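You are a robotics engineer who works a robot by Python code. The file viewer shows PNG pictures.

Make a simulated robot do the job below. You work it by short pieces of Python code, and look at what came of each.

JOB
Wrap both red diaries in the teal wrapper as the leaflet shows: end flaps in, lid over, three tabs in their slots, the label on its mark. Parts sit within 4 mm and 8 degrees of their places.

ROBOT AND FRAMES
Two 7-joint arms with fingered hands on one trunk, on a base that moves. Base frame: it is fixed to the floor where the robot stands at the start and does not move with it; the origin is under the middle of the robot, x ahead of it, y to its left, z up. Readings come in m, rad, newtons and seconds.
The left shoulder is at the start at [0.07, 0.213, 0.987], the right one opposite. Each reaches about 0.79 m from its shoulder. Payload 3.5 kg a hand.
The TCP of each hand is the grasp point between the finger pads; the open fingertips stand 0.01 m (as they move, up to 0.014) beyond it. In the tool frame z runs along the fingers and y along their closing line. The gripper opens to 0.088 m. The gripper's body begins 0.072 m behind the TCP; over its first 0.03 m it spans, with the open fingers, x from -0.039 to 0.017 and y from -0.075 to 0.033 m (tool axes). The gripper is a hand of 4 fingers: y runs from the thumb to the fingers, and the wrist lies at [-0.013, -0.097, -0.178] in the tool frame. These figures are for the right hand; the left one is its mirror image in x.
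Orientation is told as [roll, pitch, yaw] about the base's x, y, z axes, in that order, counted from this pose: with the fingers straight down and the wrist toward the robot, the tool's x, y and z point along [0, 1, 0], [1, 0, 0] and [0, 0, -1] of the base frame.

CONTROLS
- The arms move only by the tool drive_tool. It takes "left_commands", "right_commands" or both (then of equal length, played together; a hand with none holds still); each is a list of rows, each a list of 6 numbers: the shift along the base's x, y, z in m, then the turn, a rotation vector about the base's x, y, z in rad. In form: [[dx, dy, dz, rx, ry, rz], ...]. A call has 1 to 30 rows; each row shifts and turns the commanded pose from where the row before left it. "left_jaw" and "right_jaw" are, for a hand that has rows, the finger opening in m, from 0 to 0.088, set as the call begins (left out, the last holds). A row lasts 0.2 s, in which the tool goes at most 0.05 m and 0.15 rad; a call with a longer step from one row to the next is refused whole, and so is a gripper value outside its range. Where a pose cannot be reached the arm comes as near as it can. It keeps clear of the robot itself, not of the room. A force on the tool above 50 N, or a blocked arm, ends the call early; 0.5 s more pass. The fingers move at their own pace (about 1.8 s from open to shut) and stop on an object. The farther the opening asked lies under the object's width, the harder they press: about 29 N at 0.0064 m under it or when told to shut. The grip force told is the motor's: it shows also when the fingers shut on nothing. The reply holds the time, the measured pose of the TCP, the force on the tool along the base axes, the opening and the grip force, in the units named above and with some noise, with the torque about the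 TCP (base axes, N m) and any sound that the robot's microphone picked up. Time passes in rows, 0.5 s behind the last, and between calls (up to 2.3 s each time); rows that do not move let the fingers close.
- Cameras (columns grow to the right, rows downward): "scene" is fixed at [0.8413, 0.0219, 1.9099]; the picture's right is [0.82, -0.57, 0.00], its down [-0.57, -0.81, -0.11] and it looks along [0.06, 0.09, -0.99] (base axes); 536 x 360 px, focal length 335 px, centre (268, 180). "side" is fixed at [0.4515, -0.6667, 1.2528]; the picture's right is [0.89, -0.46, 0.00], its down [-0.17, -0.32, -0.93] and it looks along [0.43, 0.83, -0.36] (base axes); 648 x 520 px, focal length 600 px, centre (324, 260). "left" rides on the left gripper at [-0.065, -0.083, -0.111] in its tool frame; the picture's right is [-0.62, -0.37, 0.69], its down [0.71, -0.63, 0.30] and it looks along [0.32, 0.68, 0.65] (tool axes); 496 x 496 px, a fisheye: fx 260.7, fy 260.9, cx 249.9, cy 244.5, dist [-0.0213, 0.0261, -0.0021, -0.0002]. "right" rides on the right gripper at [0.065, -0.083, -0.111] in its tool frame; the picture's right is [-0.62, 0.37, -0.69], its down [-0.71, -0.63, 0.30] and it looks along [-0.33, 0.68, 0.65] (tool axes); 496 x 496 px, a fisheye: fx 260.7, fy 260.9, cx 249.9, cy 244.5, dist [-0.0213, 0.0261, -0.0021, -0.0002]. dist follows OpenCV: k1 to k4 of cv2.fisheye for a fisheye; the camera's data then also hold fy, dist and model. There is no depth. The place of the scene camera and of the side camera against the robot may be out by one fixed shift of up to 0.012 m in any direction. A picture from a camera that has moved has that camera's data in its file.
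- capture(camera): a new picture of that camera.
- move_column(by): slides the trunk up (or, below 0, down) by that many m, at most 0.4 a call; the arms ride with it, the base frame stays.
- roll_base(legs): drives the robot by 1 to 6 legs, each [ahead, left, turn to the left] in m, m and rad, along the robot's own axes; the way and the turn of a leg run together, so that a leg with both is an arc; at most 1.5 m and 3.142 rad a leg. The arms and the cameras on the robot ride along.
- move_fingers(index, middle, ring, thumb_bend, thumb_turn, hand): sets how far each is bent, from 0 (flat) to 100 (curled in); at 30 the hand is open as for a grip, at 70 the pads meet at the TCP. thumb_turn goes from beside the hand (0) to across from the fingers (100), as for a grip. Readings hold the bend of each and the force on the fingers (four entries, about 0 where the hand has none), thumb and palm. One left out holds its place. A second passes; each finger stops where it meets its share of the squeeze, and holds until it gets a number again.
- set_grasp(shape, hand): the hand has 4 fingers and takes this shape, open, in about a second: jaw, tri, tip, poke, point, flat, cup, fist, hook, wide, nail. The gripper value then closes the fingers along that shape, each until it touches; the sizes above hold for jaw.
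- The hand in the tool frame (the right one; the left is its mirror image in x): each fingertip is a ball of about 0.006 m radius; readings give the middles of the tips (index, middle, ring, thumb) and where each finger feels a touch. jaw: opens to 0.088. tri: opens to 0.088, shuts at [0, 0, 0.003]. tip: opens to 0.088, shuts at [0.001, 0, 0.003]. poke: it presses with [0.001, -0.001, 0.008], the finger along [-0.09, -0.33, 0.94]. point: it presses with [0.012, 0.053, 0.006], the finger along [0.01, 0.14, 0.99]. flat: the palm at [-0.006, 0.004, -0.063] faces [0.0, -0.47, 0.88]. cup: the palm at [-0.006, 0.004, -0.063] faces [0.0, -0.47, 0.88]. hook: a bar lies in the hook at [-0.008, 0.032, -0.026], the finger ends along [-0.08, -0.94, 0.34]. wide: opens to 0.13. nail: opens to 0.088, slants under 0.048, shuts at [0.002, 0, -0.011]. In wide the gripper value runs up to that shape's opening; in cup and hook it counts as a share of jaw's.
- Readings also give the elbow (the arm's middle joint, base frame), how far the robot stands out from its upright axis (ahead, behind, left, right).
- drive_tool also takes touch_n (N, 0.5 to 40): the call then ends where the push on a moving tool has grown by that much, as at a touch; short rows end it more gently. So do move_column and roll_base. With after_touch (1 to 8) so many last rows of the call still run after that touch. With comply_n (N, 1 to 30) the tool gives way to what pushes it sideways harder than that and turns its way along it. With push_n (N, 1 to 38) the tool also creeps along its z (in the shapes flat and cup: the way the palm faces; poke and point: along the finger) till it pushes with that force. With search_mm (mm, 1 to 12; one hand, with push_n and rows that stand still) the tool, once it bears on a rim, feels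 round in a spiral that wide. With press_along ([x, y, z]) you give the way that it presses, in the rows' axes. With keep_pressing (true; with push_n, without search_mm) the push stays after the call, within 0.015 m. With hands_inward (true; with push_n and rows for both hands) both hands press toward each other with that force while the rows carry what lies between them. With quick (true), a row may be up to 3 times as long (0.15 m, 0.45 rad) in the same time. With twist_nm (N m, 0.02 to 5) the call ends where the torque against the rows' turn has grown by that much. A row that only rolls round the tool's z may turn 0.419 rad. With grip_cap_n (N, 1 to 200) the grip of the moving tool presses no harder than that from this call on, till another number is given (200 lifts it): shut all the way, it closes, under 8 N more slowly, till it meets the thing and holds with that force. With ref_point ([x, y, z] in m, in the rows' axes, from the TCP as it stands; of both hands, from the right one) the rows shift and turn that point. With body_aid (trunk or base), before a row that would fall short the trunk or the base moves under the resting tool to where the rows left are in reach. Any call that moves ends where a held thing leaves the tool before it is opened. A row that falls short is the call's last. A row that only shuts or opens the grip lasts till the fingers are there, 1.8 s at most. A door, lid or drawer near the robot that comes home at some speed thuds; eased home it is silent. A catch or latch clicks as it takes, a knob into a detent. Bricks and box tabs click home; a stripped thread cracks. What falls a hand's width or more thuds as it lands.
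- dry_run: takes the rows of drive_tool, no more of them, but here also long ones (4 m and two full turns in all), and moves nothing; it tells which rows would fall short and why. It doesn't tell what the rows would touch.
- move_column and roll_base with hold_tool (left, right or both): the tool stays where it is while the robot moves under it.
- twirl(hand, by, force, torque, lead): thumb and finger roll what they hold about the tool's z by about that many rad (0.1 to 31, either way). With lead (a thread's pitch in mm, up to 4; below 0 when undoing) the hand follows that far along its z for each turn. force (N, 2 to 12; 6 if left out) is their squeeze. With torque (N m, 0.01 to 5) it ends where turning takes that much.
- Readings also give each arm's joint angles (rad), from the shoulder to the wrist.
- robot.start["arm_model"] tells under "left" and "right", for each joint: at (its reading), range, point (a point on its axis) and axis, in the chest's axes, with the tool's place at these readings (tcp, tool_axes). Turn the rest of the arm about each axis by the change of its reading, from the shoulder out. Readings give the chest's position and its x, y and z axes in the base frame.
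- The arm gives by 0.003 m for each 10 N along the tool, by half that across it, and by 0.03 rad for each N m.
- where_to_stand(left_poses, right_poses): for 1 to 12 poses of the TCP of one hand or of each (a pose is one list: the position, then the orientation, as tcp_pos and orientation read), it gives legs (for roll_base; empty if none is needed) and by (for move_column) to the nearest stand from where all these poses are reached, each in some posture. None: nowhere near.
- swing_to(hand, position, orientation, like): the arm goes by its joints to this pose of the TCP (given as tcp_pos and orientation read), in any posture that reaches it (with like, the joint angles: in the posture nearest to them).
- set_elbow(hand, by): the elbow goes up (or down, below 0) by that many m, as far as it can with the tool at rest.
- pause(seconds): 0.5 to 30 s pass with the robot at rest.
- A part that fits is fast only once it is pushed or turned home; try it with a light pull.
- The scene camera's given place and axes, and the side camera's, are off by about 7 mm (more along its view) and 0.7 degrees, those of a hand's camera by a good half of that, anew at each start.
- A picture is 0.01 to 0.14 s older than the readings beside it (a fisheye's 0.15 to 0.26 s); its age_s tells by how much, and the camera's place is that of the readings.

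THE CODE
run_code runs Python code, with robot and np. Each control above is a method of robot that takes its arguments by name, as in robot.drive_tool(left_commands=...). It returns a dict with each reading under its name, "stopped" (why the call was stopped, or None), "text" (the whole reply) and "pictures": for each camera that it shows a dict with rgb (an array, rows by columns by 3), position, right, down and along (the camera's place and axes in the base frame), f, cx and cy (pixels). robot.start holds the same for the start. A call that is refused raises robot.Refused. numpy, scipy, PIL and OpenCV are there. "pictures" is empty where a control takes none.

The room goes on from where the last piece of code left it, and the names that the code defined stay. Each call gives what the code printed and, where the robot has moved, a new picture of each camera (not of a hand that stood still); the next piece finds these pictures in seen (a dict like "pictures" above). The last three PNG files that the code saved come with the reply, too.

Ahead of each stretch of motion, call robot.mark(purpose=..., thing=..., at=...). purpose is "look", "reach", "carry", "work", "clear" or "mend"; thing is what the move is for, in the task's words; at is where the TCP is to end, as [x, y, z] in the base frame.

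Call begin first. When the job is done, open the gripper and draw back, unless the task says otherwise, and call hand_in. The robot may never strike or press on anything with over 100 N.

Request:
begin()

```text
The code runs in /workdir/runs/start0.
t: 0.0
left_tcp_pos: [0.4017, 0.5216, 1.0519]
left_orientation: [-0.001, 0.0, -0.001]
left_contact_force: [0.2, -0.8, -0.1]
left_wrist_torque: [0.0, -0.01, -0.01]
left_width: 0.0875
left_gripper_force: 0.1
left_shape: jaw
left_bend: [30.0, 30.0, 30.0, 30.0, 97.0]
left_finger forces: [0.0, 0.0, 0.0, 0.0, 0.0, 0.1]
left_fingertips: [[-0.0047, 0.0497, 0.0017], [0.0088, 0.0498, 0.0034], [0.0236, 0.0503, -0.0002], [0.0, -0.0505, 0.001]]
left_joint angles: [2.847, 0.269, -1.234, 1.358, -1.189, -0.696, -0.089]
left_elbow: [0.1588, 0.3199, 1.2504]
right_tcp_pos: [0.4491, -0.2235, 1.1088]
right_orientation: [-0.001, 0.0, 0.001]
right_contact_force: [-0.3, -0.1, -0.2]
right_wrist_torque: [0.01, 0.01, -0.02]
right_width: 0.0874
right_gripper_force: 0.0
right_shape: jaw
right_bend: [30.0, 30.0, 30.0, 30.0, 97.0]
right_finger forces: [0.1, 0.0, 0.0, 0.1, 0.0, 0.0]
right_fingertips: [[0.0043, 0.0482, 0.0019], [-0.0085, 0.0497, 0.0034], [-0.0229, 0.0502, 0.0004], [0.0008, -0.0505, 0.0012]]
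right_joint angles: [2.964, 0.579, 0.901, 1.658, 1.312, -0.583, -0.625]
right_elbow: [0.1349, -0.3538, 1.2399]
trunk travel left (down, up): [-0.55, 0.29]
robot x, y, heading: [0.0009, 0.0013, -0.001]
stands out: [0.514, 0.265, 0.573, 0.432]
chest position: [0.0022, -0.0004, 0.9869]
chest axes: [[1.0, 0.0, -0.002], [0.0, 1.0, -0.0006], [0.002, 0.0006, 1.0]]
at 0 s; pictures: scene, right, left, side
```

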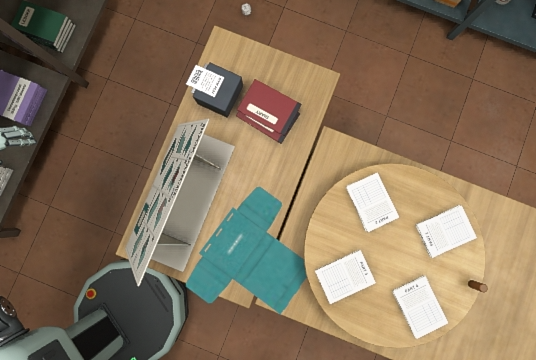

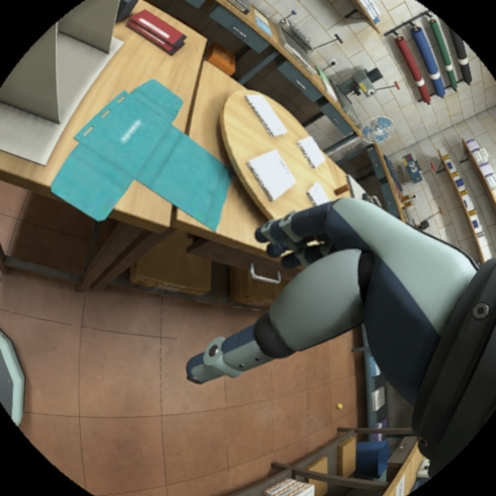

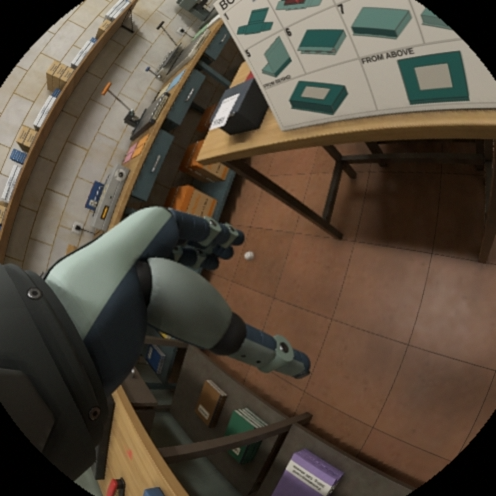

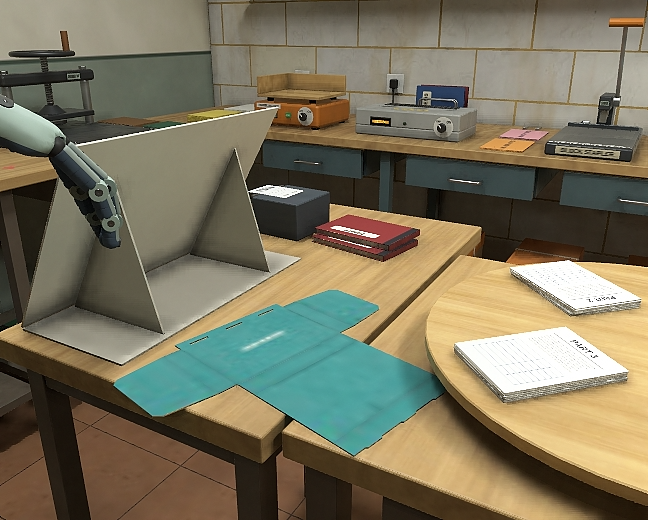

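```python
import numpy as np, cv2
from PIL import Image
P=robot.start['pictures']
for k,v in P.items():
    print(k,{a:(b if a!='rgb' else b.shape) for a,b in v.items()})
print(robot.start.keys())
print(robot.start['arm_model'])
def save(img,name,sc=2,crop=None):
    if crop: img=img[crop[1]:crop[3],crop[0]:crop[2]]
    Image.fromarray(img).resize((int(img.shape[1]*sc),int(img.shape[0]*sc)),Image.LANCZOS).save(name)
save(P['scene']['rgb'],'scene.png',4,(100,10,380,330))
save(P['left']['rgb'],'left.png',4,(190,0,496,160))
save(P['side']['rgb'],'side.png',3,(90,160,480,480))
```

```text
scene {'position': array([0.8413, 0.0219, 1.9099]), 'right': array([ 0.8182, -0.5749,  0.    ]), 'down': array([-0.5716, -0.8136, -0.1064]), 'along': array([ 0.0612,  0.0871, -0.9943]), 'f': 334.7, 'cx': 268.0, 'cy': 180.0, 'age_s': 0.112, 'rgb': (360, 536, 3)}
right {'position': array([ 0.3681, -0.1596,  1.2209]), 'right': array([ 0.3688, -0.6202,  0.6923]), 'down': array([-0.6303, -0.7142, -0.3041]), 'along': array([ 0.6831, -0.3243, -0.6544]), 'f': 260.7, 'cx': 249.9, 'cy': 244.5, 'fy': 260.9, 'dist': array([-0.0213,  0.0261, -0.0021, -0.0002]), 'model': 'fisheye', 'age_s': 0.181, 'rgb': (496, 496, 3)}
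left {'position': array([0.3198, 0.4564, 1.1637]), 'right': array([-0.3688, -0.6209, -0.6917]), 'down': array([-0.6315,  0.7134, -0.3037]), 'along': array([ 0.6821,  0.3249, -0.6552]), 'f': 260.7, 'cx': 249.9, 'cy': 244.5, 'fy': 260.9, 'dist': array([-0.0213,  0.0261, -0.0021, -0.0002]), 'model': 'fisheye', 'age_s': 0.211, 'rgb': (496, 496, 3)}
side {'position': array([ 0.4515, -0.6667,  1.2528]), 'right': array([ 0.8859, -0.4639,  0.    ]), 'down': array([-0.1679, -0.3205, -0.9322]), 'along': array([ 0.4325,  0.8258, -0.3618]), 'f': 600.3, 'cx': 324.0, 'cy': 260.0, 'age_s': 0.092, 'rgb': (520, 648, 3)}
dict_keys(['stopped', 'text', 't', 'left_tcp_pos', 'left_orientation', 'left_contact_force', 'left_wrist_torque', 'left_width', 'left_gripper_force', 'left_shape', 'left_bend', 'left_finger forces', 'left_fingertips', 'left_joint angles', 'left_elbow', 'right_tcp_pos', 'right_orientation', 'right_contact_force', 'right_wrist_torque', 'right_width', 'right_gripper_force', 'right_shape', 'right_bend', 'right_finger forces', 'right_fingertips', 'right_joint angles', 'right_elbow', 'trunk travel left (down, up)', 'robot x, y, heading', 'stands out', 'chest position', 'chest axes', 'pictures', 'arm_model'])
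{'left': {'at': [2.84593, 0.26948, -1.23377, 1.35822, -1.18857, -0.69604, -0.08884], 'range': [[-1.15192, 2.96706], [-0.40143, 2.56563], [-2.56563, 2.56563], [0.03491, 2.51327], [-1.46608, 1.46608], [-2.00713, 2.00713], [-3.00197, 3.00197]], 'point': [[0.068, 0.1448, 0.0004], [0.068, 0.2123, 0.0004], [0.0927, 0.2358, 0.0821], [0.1574, 0.317, 0.263], [0.2296, 0.5285, 0.2616], [0.2999, 0.5326, 0.2453], [0.3332, 0.5326, 0.2015]], 'axis': [[0.0, -1.0, -0.0006], [-0.9572, -0.0002, 0.2895], [-0.279, -0.2657, -0.9228], [-0.9288, 0.3186, 0.1891], [0.2213, 0.0677, 0.9729], [0.0708, -0.9961, 0.0532], [-0.6045, -0.0004, 0.7966]], 'slides': [False, False, False, False, False, False, False], 'tcp': [0.3974, 0.5201, 0.0678], 'tool_axes': [[-0.0001, 1.0, 0.0004], [1.0, 0.0001, 0.0034], [0.0034, 0.0004, -1.0]]}, 'right': {'at': [2.96322, 0.57875, 0.90111, 1.65771, 1.31179, -0.58381, -0.62465], 'range': [[-1.15192, 2.96706], [-0.40143, 2.56563], [-2.56563, 2.56563], [0.03491, 2.51327], [-1.46608, 1.46608], [-2.00713, 2.00713], [-3.00197, 3.00197]], 'point': [[0.068, -0.146, 0.0002], [0.068, -0.2135, 0.0002], [0.081, -0.262, 0.0731], [0.1312, -0.3561, 0.2523], [0.2858, -0.2149, 0.3303], [0.348, -0.2382, 0.3017], [0.3813, -0.2382, 0.2579]], 'axis': [[0.0, -1.0, -0.0006], [0.9845, 0.0001, -0.1754], [0.1469, -0.5475, 0.8238], [-0.7123, 0.5193, 0.4722], [-0.2059, 0.4885, -0.8479], [-0.4662, -0.8108, -0.3539], [0.6044, 0.0002, -0.7967]], 'slides': [False, False, False, False, False, False, False], 'tcp': [0.4455, -0.2255, 0.1242], 'tool_axes': [[0.0003, 1.0, 0.0006], [1.0, -0.0003, 0.0032], [0.0032, 0.0006, -1.0]]}}
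at 0 s; pictures: scene.png, left.png, side.png
```

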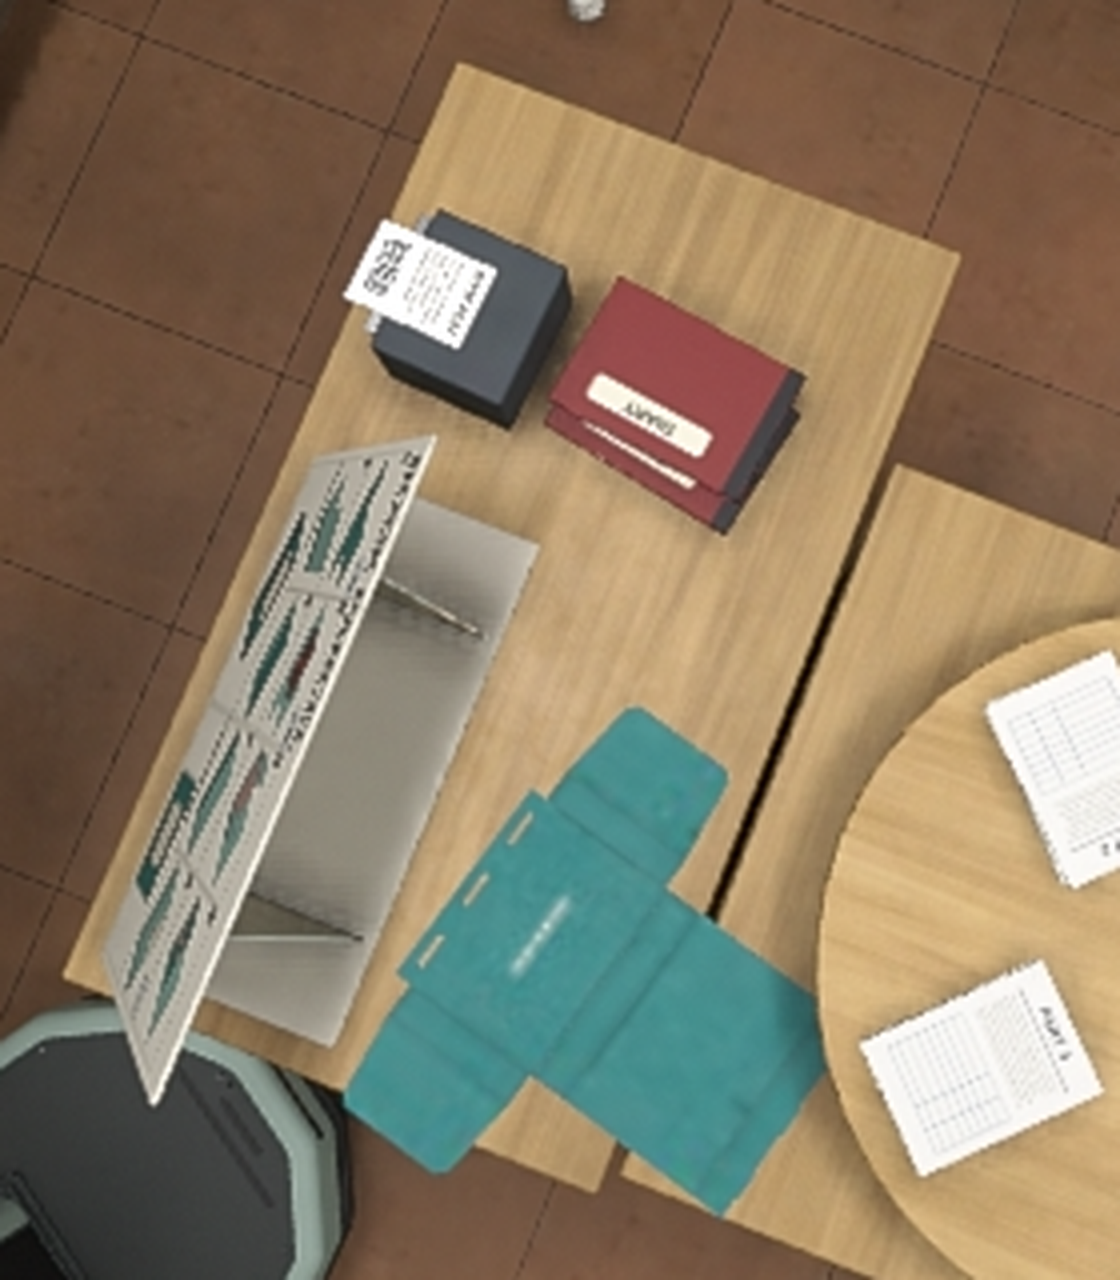

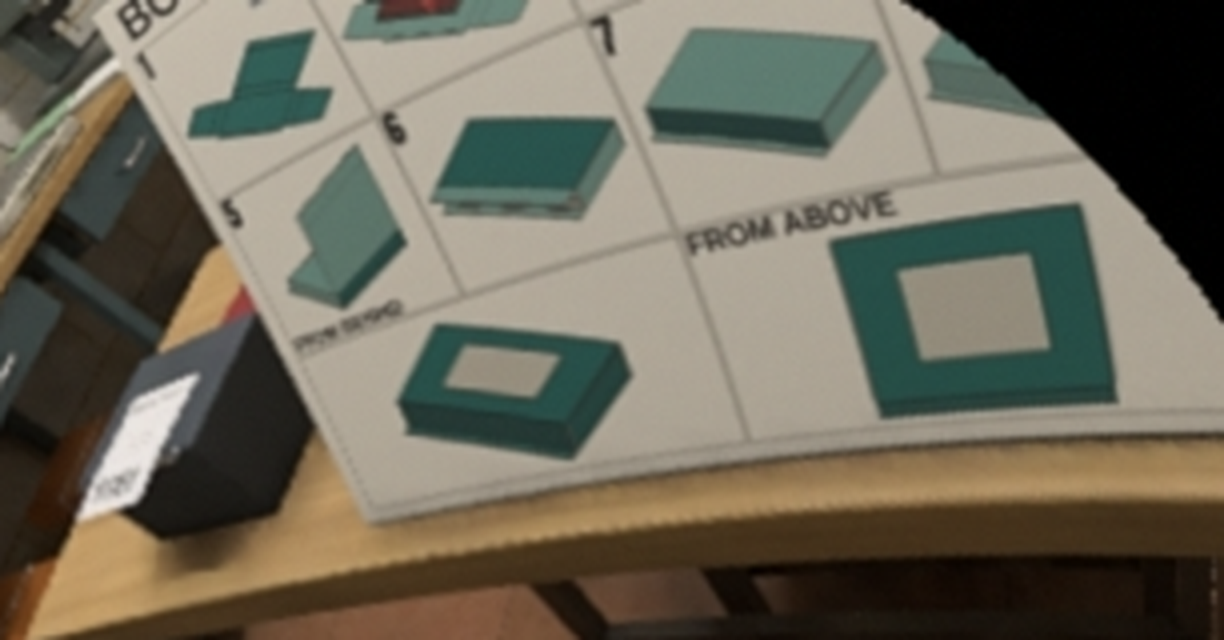

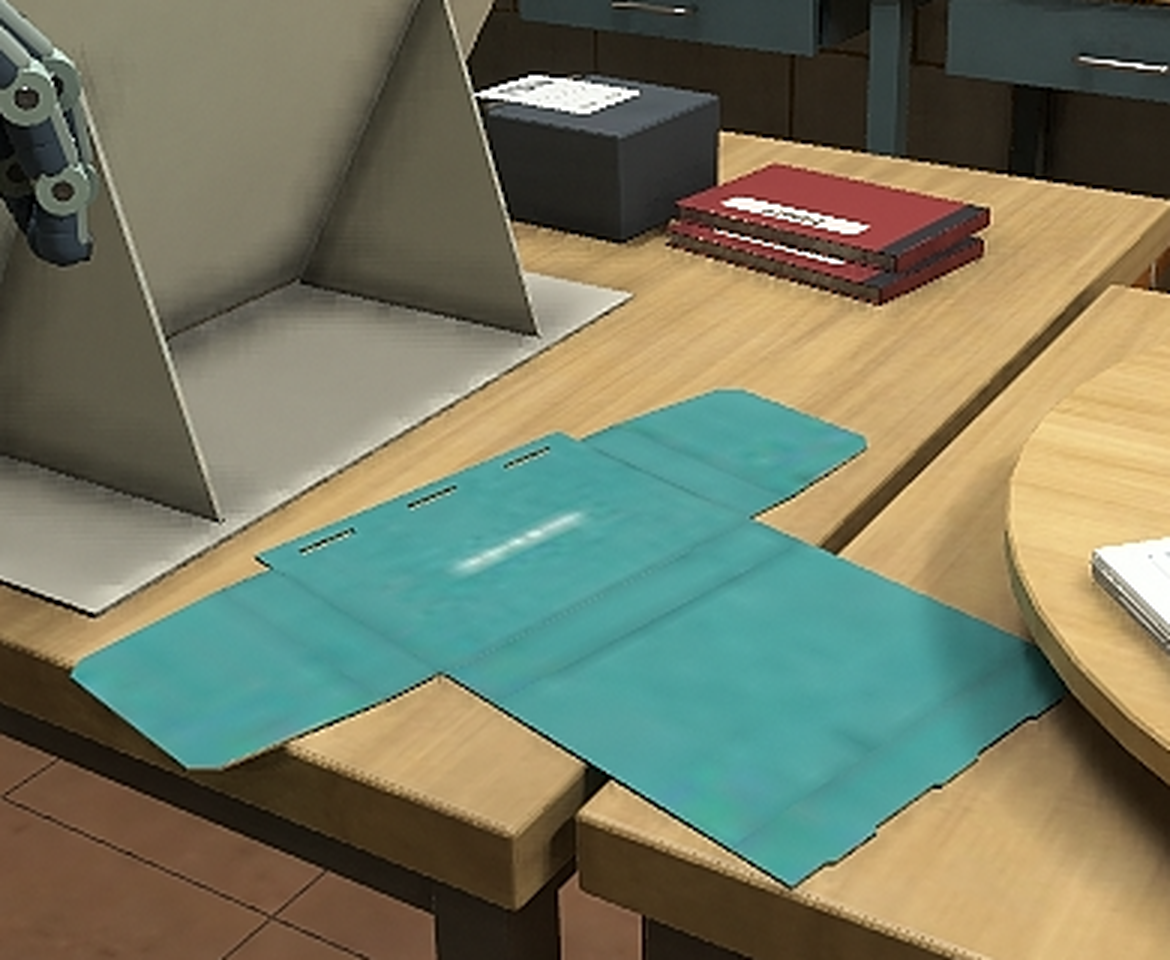

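```python
def ray(c,u,v):
    x=(u-c['cx'])/c['f']; y=(v-c['cy'])/c.get('fy',c['f'])
    if c.get('model')=='fisheye':
        td=np.hypot(x,y); k=c['dist']; t=td
        for _ in range(20):
            t=t-(t*(1+k[0]*t**2+k[1]*t**4+k[2]*t**6+k[3]*t**8)-td)/(1+3*k[0]*t**2+5*k[1]*t**4+7*k[2]*t**6+9*k[3]*t**8)
        s=np.sin(t)/max(td,1e-9); d=np.array([x*s,y*s,np.cos(t)])
    else: d=np.array([x,y,1.])
    w=d[0]*c['right']+d[1]*c['down']+d[2]*c['along']
    return np.array(c['position']),w/np.linalg.norm(w)
def proj(c,p):
    p=np.asarray(p,float); q=p-c['position']
    X=q@c['right'];Y=q@c['down'];Z=q@c['along']
    if c.get('model')=='fisheye':
        r=np.hypot(X,Y); t=np.arctan2(r,Z); k=c['dist']
        td=t*(1+k[0]*t**2+k[1]*t**4+k[2]*t**6+k[3]*t**8)
        s=td/np.maximum(r,1e-9)
        return np.stack([c['cx']+c['f']*X*s,c['cy']+c['fy']*Y*s],-1)
    return np.stack([c['cx']+c['f']*X/Z,c['cy']+c['f']*Y/Z],-1)
def onz(c,u,v,z):
    o,d=ray(c,u,v); return o+d*(z-o[2])/d[2]
def tri(*obs):
    A=np.zeros((3,3));b=np.zeros(3);R=[]
    for c,u,v in obs:
        o,d=ray(c,u,v);M=np.eye(3)-np.outer(d,d);A+=M;b+=M@o;R.append((M,o))
    p=np.linalg.solve(A,b)
    return p,[round(float(np.linalg.norm(M@(p-o))),4) for M,o in R]
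np.set_printoptions(precision=4,suppress=True,linewidth=160)
S=P['scene'];D=P['side']
def s4(x,y): return (S,100+x/4-0.5,10+y/4-0.5)
def d3(x,y): return (D,90+x/3-0.5,160+y/3-0.5)
prs={'slotL':((533,790),(560,432)),'slotR':((398,972),(255,557)),'innerR':((530,1076),(441,675)),'innerL':((668,887),(752,518)),
'lidR':((722,1217),(792,886)),'tabcorner':((598,1192),(516,836)),'standA':((333,1047),(95,612)),'standB':((539,545),(633,294)),
'diarytop1':((620,276),(777,164)),'diarytop2':((805,375),(991,208)),'diarytop3':((551,403),(677,202)),'diarytop4':((738,500),(895,254)),'diarylow':((724,535),(881,302)),'boxtop':((517,400),(622,137)),'boxtop2':((568,267),(719,97))}
for k,(a,b) in prs.items(): print(k,*tri(s4(*a),d3(*b)))
def ortho(c,z,x0,x1,y0,y1,res=0.001):
    xs=np.arange(x1,x0,-res); ys=np.arange(y1,y0,-res)
    Y,X=np.meshgrid(ys,xs); pts=np.stack([X,Y,np.full_like(X,z)],-1)
    uv=proj(c,pts).astype(np.float32)
    return cv2.remap(c['rgb'],uv[...,0],uv[...,1],cv2.INTER_CUBIC)
```

```text
slotL [0.7699 0.1064 0.8585] [0.0034, 0.0034]
slotR [0.6021 0.0522 0.8564] [0.0003, 0.0003]
innerR [ 0.6425 -0.072   0.8544] [0.002, 0.002]
innerL [ 0.8133 -0.0164  0.8562] [0.0038, 0.0038]
lidR [ 0.7032 -0.2435  0.852 ] [0.003, 0.003]
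tabcorner [ 0.6342 -0.1735  0.8491] [0.0011, 0.0011]
standA [0.53   0.0339 0.8581] [0.0002, 0.0002]
standB [0.885  0.2635 0.8601] [0.0046, 0.0046]
diarytop1 [1.0623 0.4006 0.8808] [0.0063, 0.0063]
diarytop2 [1.1365 0.2486 0.8805] [0.0073, 0.0073]
diarytop3 [0.9566 0.346  0.8844] [0.0049, 0.0049]
diarytop4 [1.0317 0.1982 0.882 ] [0.0042, 0.0042]
diarylow [1.0116 0.1845 0.8589] [0.0059, 0.0059]
boxtop [0.9264 0.3506 0.9313] [0.0013, 0.0013]
boxtop2 [1.0222 0.4107 0.9324] [0.0051, 0.0051]
at 0 s; pictures: none, as the robot has not moved
```

```python
def grid(img,x0,x1,y0,y1,res,step=0.1):
    img=img.copy()
    for x in np.arange(np.ceil(x0/step)*step,x1,step):
        r=int((x1-x)/res); cv2.line(img,(0,r),(img.shape[1],r),(255,255,0),1); cv2.putText(img,'%.2f'%x,(2,r-2),0,0.5,(255,0,0),1)
    for y in np.arange(np.ceil(y0/step)*step,y1,step):
        r=int((y1-y)/res); cv2.line(img,(r,0),(r,img.shape[0]),(255,255,0),1); cv2.putText(img,'%.2f'%y,(r+2,14),0,0.5,(255,0,0),1)
    return img
a=(0.2,1.5,-0.7,0.8)
Image.fromarray(grid(ortho(S,0.855,*a,0.00125),*a,0.00125)).save('o1.png')
a=(0.45,1.0,-0.35,0.25)
Image.fromarray(grid(ortho(D,0.855,*a,0.0005),*a,0.0005)).save('o2.png')
Image.fromarray(grid(ortho(P['right'],0.855,*a,0.0005),*a,0.0005)).save('o3.png')
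```

```text
at 0 s; pictures: o1.png, o2.png, o3.png
```

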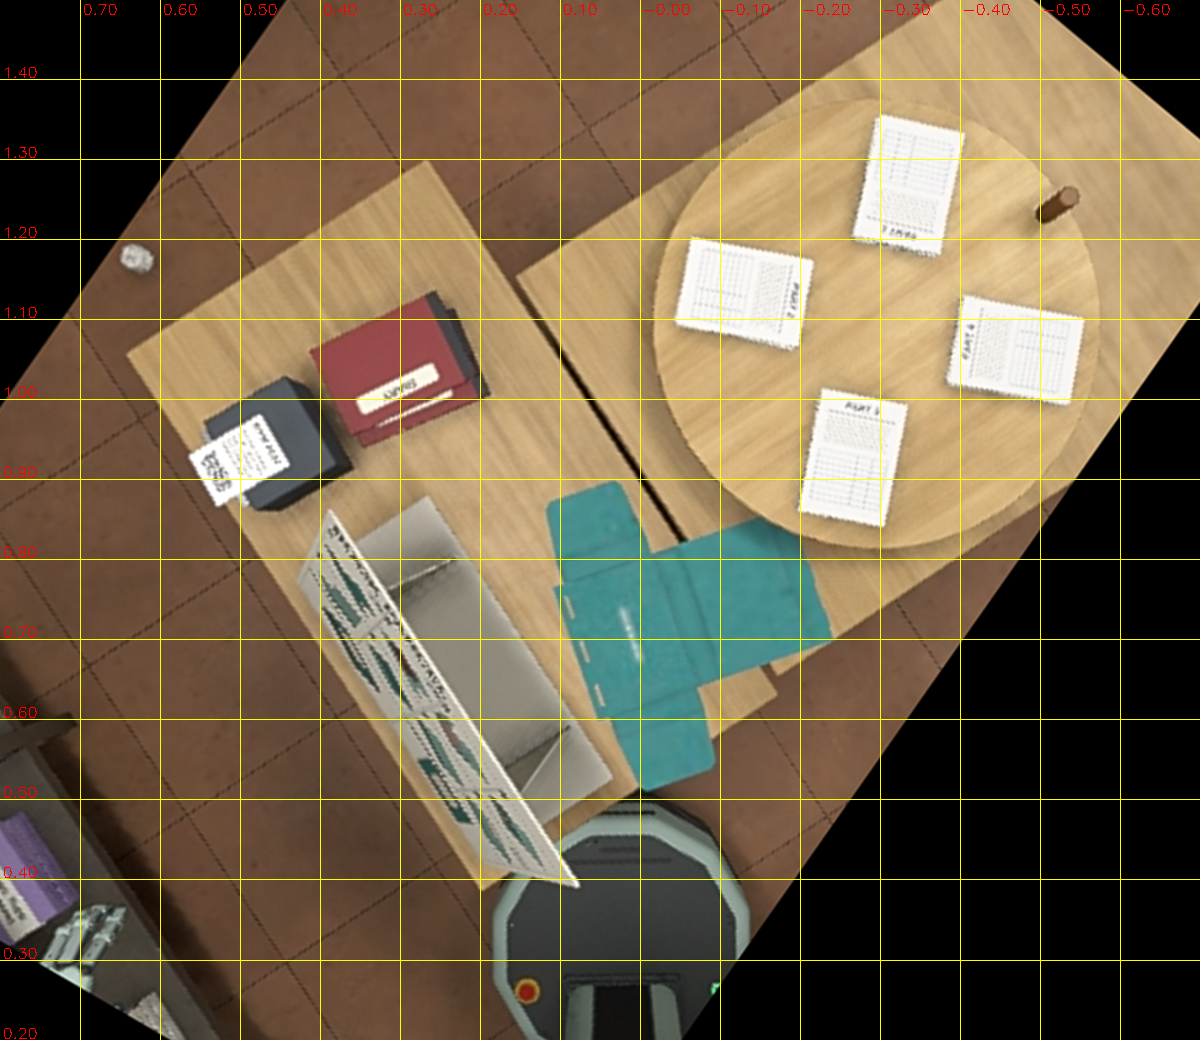

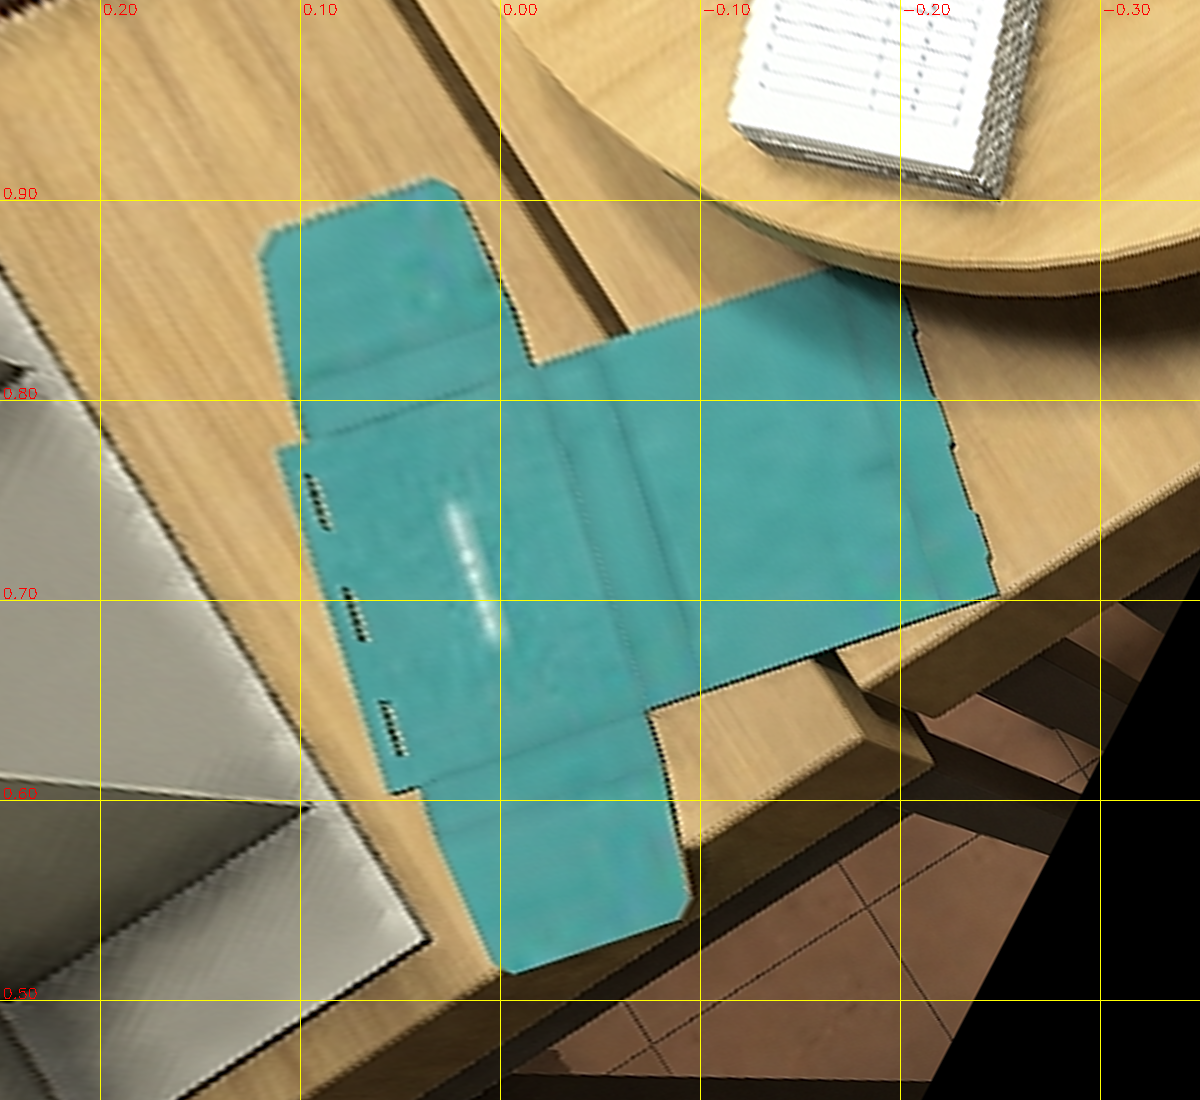

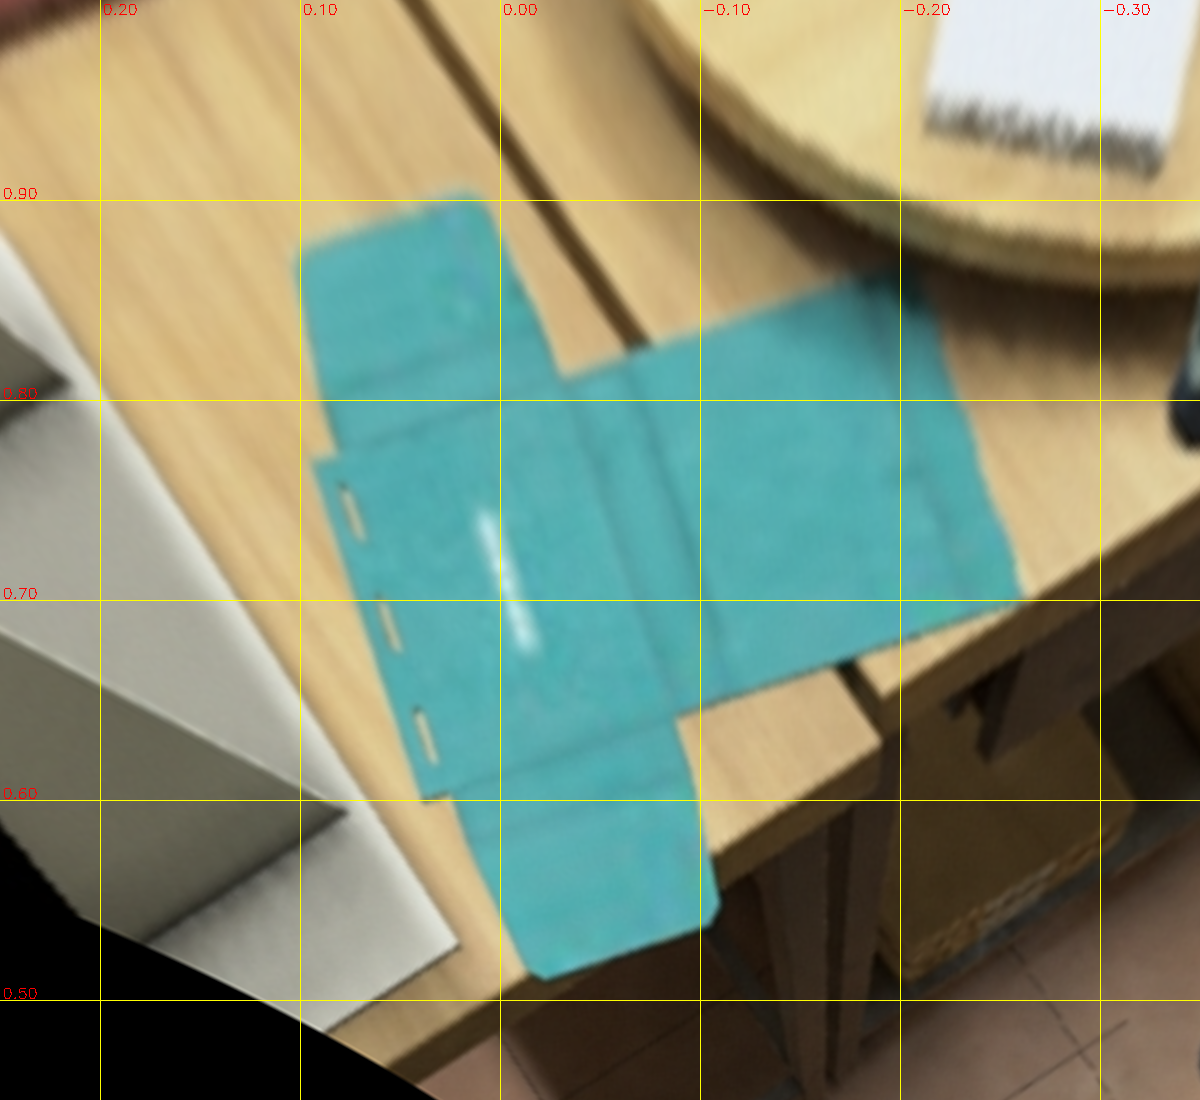

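```python
from scipy.spatial.transform import Rotation as Rot
L=P['left'];Rr=P['right']
print('top far',tri(s4(436,437),(D,277,107)))
print('bot far',tri(s4(312,460),(L,190+373/4,521/4)), onz(*s4(312,460),0.857), onz(L,190+373/4,521/4,0.857))
print('bot near',onz(*s4(103,950),0.857),onz(D,22,326,0.857))
tf=tri(s4(436,437),(D,277,107))[0]
print('top near',onz(*s4(155,1105),tf[2]))
R0=np.array([[0,1,0],[1,0,0],[0,0,-1.]]).T
def Rof(o): return Rot.from_euler('xyz',o).as_matrix()@R0
def oof(R): return Rot.from_matrix(R@R0.T).as_euler('xyz')
st=robot.start
CAM={}
for h in ['left','right']:
    R=Rof(st[h+'_orientation']);c=P[h]
    CAM[h]=dict(p=R.T@(c['position']-st[h+'_tcp_pos']),ax=[R.T@c[k] for k in ['right','down','along']])
    print(CAM[h])
def camat(h,p,R):
    c=dict(P[h]);c['position']=np.array(p)+R@CAM[h]['p']
    for k,a in zip(['right','down','along'],CAM[h]['ax']): c[k]=R@a
    return c
corn=np.array([tf,onz(*s4(155,1105),tf[2]),onz(*s4(103,950),0.857),onz(*s4(312,460),0.857)])
print(corn)
for p,o in [([0.40,0.52,1.05],[0,0,-0.6]),([0.42,0.50,1.08],[0,-0.3,-0.6]),([0.44,0.52,1.05],[0,-0.35,-0.7]),([0.42,0.48,1.12],[0,-0.2,-0.6])]:
    c=camat('left',p,Rof(o)); print(p,o,c['position'],proj(c,corn).round().tolist())
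# aisle: shelf
for uv in [(85,88),(0,238),(0,160),(108,0)]: print(uv,onz(S,*uv,0.0),onz(S,*uv,0.4))
save(P['left']['rgb'],'left.png',2.2); save(P['right']['rgb'],'right.png',2.2); save(S['rgb'],'scene.png',2.2)
```

```text
top far (array([0.8605, 0.292 , 1.1272]), [0.0031, 0.0031])
bot far (array([0.77  , 0.4153, 0.8734]), [0.007, 0.007]) [0.771  0.4288 0.857 ] [0.7895 0.4068 0.857 ]
bot near [0.4243 0.1976 0.857 ] [0.4245 0.2062 0.857 ]
top near [0.5089 0.0622 1.1272]
{'p': array([-0.0654, -0.0818, -0.1117]), 'ax': [array([-0.6206, -0.3682,  0.6923]), array([ 0.7131, -0.6322,  0.303 ]), array([0.3262, 0.6818, 0.6549])]}
{'p': array([ 0.0639, -0.0809, -0.1122]), 'ax': [array([-0.6213,  0.3682, -0.6917]), array([-0.7133, -0.631 ,  0.3048]), array([-0.3243,  0.6828,  0.6547])]}
[[0.8605 0.292  1.1272]
 [0.5089 0.0622 1.1272]
 [0.4243 0.1976 0.857 ]
 [0.771  0.4288 0.857 ]]
[0.4, 0.52, 1.05] [0, 0, -0.6] [0.2955 0.5122 1.1617] [[121.0, 122.0], [264.0, -40.0], [389.0, 106.0], [216.0, 225.0]]
[0.42, 0.5, 1.08] [0, -0.3, -0.6] [0.2913 0.5088 1.1626] [[185.0, 163.0], [320.0, 14.0], [445.0, 161.0], [270.0, 274.0]]
[0.44, 0.52, 1.05] [0, -0.35, -0.7] [0.3098 0.5442 1.1269] [[178.0, 169.0], [307.0, 15.0], [439.0, 146.0], [266.0, 280.0]]
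[0.42, 0.48, 1.12] [0, -0.2, -0.6] [0.2986 0.4838 1.2132] [[178.0, 169.0], [322.0, 21.0], [439.0, 174.0], [266.0, 277.0]]
(85, 88) [0.388  1.2589 0.    ] [0.4829 0.9999 0.4   ]
(0, 238) [-0.4656  0.7884  0.    ] [-0.1919  0.6279  0.4   ]
(0, 160) [-0.2409  1.1742  0.    ] [-0.0142  0.9329  0.4   ]
(108, 0) [0.7954 1.6513 0.    ] [0.805  1.3101 0.4   ]
at 0 s; pictures: left.png, right.png, scene.png
```

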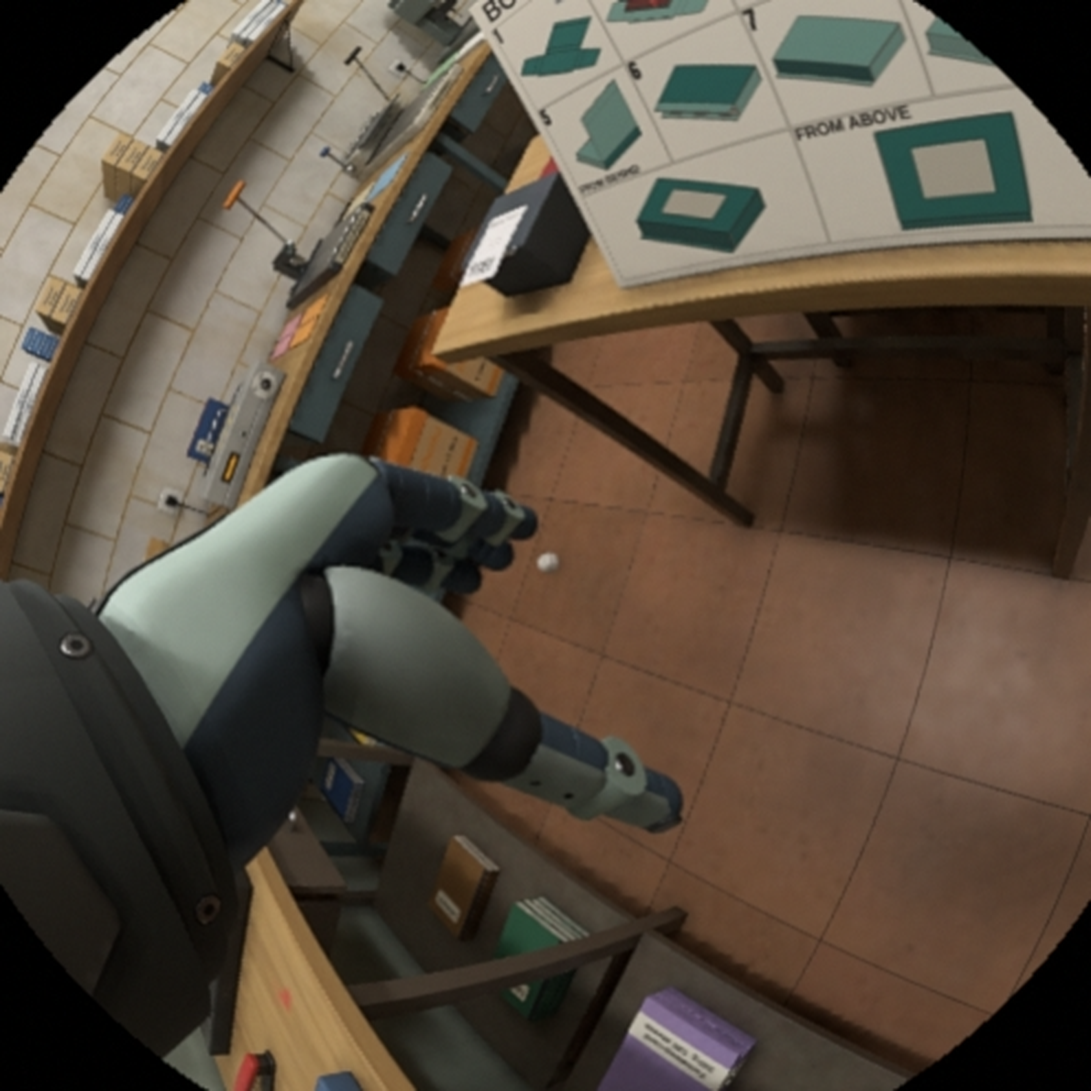

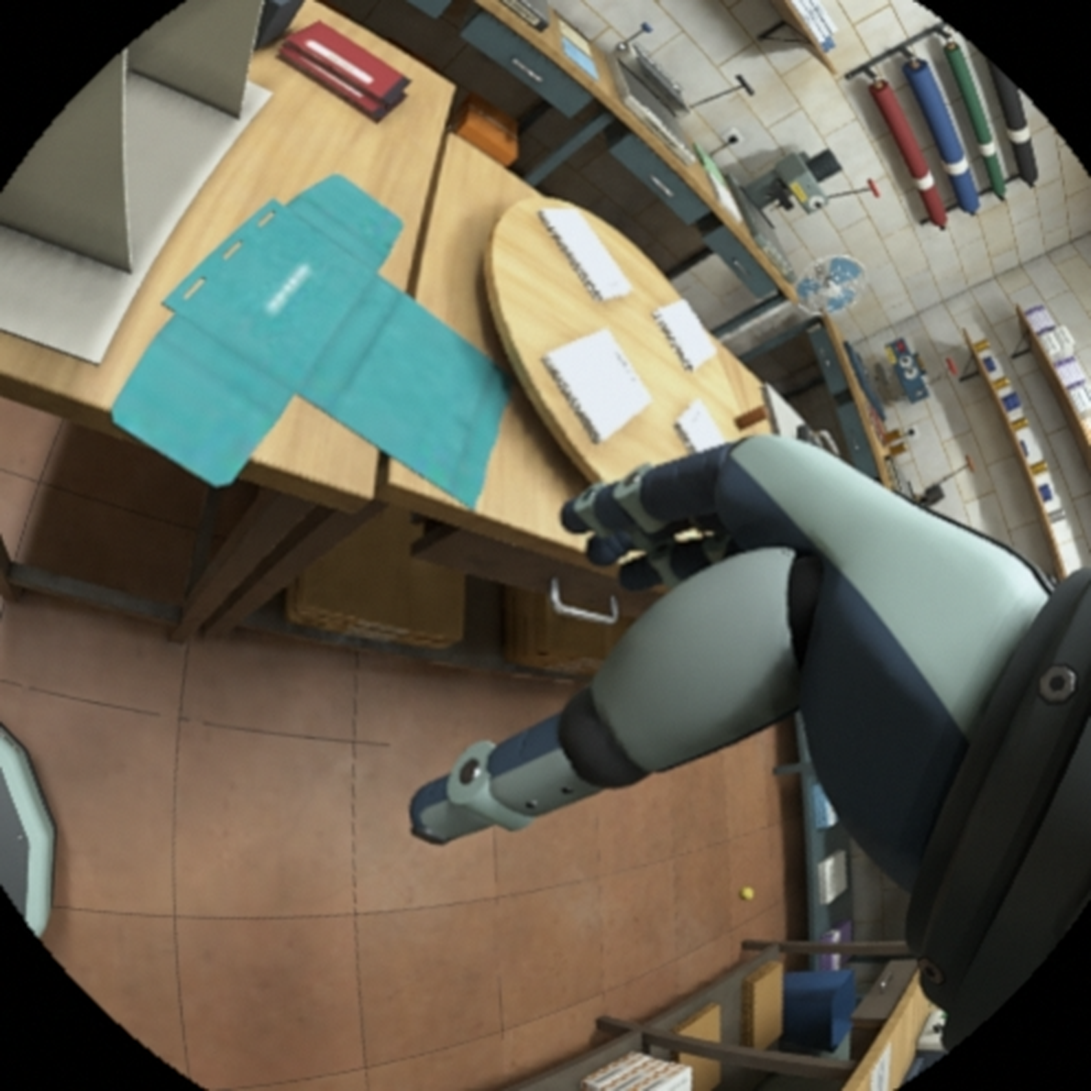

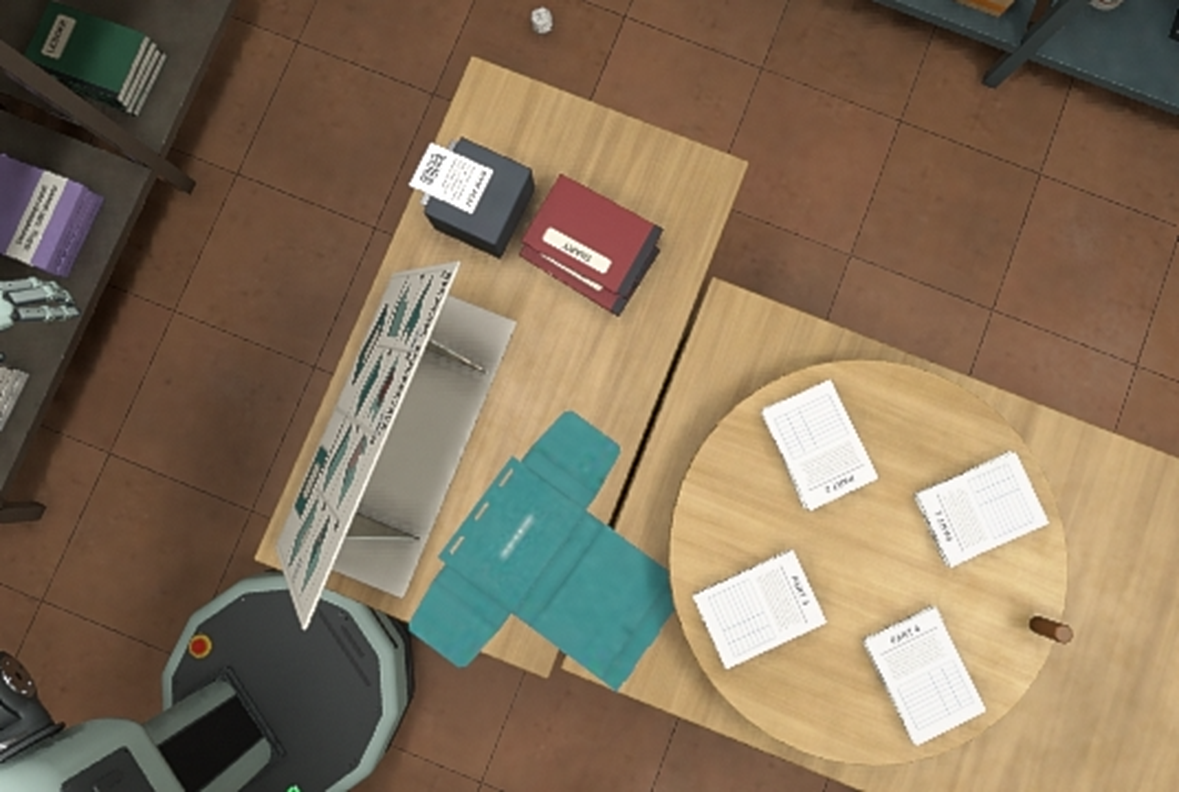

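```python
ST=dict(robot.start)
def upd(r,show=True):
    global ST
    for k,v in r.items():
        if k not in('pictures',): ST[k]=v
    if show: brief(r)
    return r
def brief(r=None):
    r=r or ST
    print('t',r.get('t'),'stopped:',r.get('stopped'))
    for h in ['left','right']:
        if h+'_tcp_pos' in r:
            print(' ',h[0].upper(),np.array(r[h+'_tcp_pos']),np.array(r[h+'_orientation']),'F',r[h+'_contact_force'],'w',r[h+'_width'],'g',r[h+'_gripper_force'],'ff',r[h+'_finger forces'])
    ex=[l for l in r['text'].split('\n') if not l.startswith(('left_','right_','t:','chest','stands','trunk travel','robot x'))]
    if ex: print('  ',ex)
def pose(h): return np.array(ST[h+'_tcp_pos'],float),Rof(ST[h+'_orientation'])
def rows_for(p0,R0_,wps,dl=0.04,da=0.13,n=None):
    rows=[];p=np.array(p0,float);R=R0_
    for i,w in enumerate(wps):
        q=np.array(w[0],float);Q=R if w[1] is None else w[1]
        rv=Rot.from_matrix(Q@R.T).as_rotvec()
        k=w[2] if len(w)>2 else max(1,int(np.ceil(max(np.linalg.norm(q-p)/dl,np.linalg.norm(rv)/da))))
        rows+= [list((q-p)/k)+list(rv/k)]*k
        p,R=q,Q
    return [[float(x) for x in r] for r in rows]
def go(h,wps,jaw=None,dl=0.04,da=0.13,dry=False,start=None,show=True,**kw):
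    p,R=start or pose(h); rows=rows_for(p,R,wps,dl,da)
    if dry:
        r=robot.dry_run(**{h+'_commands':rows[:30]}); print(len(rows),r['text']); return r
    for i in range(0,len(rows),30):
        a={h+'_commands':rows[i:i+30]}
        if jaw is not None and i==0: a[h+'_jaw']=jaw
        r=upd(robot.drive_tool(**a,**kw),show)
        if r['stopped']: break
    return r
def cap(n,k=1):
    acc=[]
    for i in range(k):
        c=robot.capture(camera=n)['pictures'][n]; acc.append(c['rgb'].astype(float))
    c=dict(c);c['rgb']=np.mean(acc,0).round().astype(np.uint8); return c
robot.mark(purpose='look',thing='leaflet',at=[0.43,0.47,1.10])
go('left',[([0.43,0.47,1.10],Rof([0,-0.27,-0.6]))])
c=cap('left',6); LEAF=c
u=corn[1]-corn[0]; v=(corn[3]+corn[2]-corn[0]-corn[1])/2
U,V=np.meshgrid(np.linspace(-0.08,1.08,1400),np.linspace(-0.08,1.08,1050))
uv=proj(c,corn[0]+U[...,None]*u+V[...,None]*v).astype(np.float32)
Image.fromarray(cv2.remap(c['rgb'],uv[...,0],uv[...,1],cv2.INTER_LANCZOS4)).save('leaf.png')
```

```text
t 1.7 stopped: None
  L [0.4294 0.4708 1.1007] [ 0.001 -0.265 -0.601] F [0.4, 0.4, 0.4] w 0.0875 g 0.1 ff [0.1, 0.0, 0.0, 0.0, 0.1, 0.0]
  R [ 0.4501 -0.2226  1.108 ] [-0.003  0.002  0.001] F [-0.1, 0.2, -0.2] w 0.0874 g 0.1 ff [0.0, 0.0, 0.0, 0.1, 0.0, 0.0]
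   ["left joints allow a turn about the tool's z of: [0.0, -3.316]"]
at 2 s; pictures: scene, left, side, leaf.png
```

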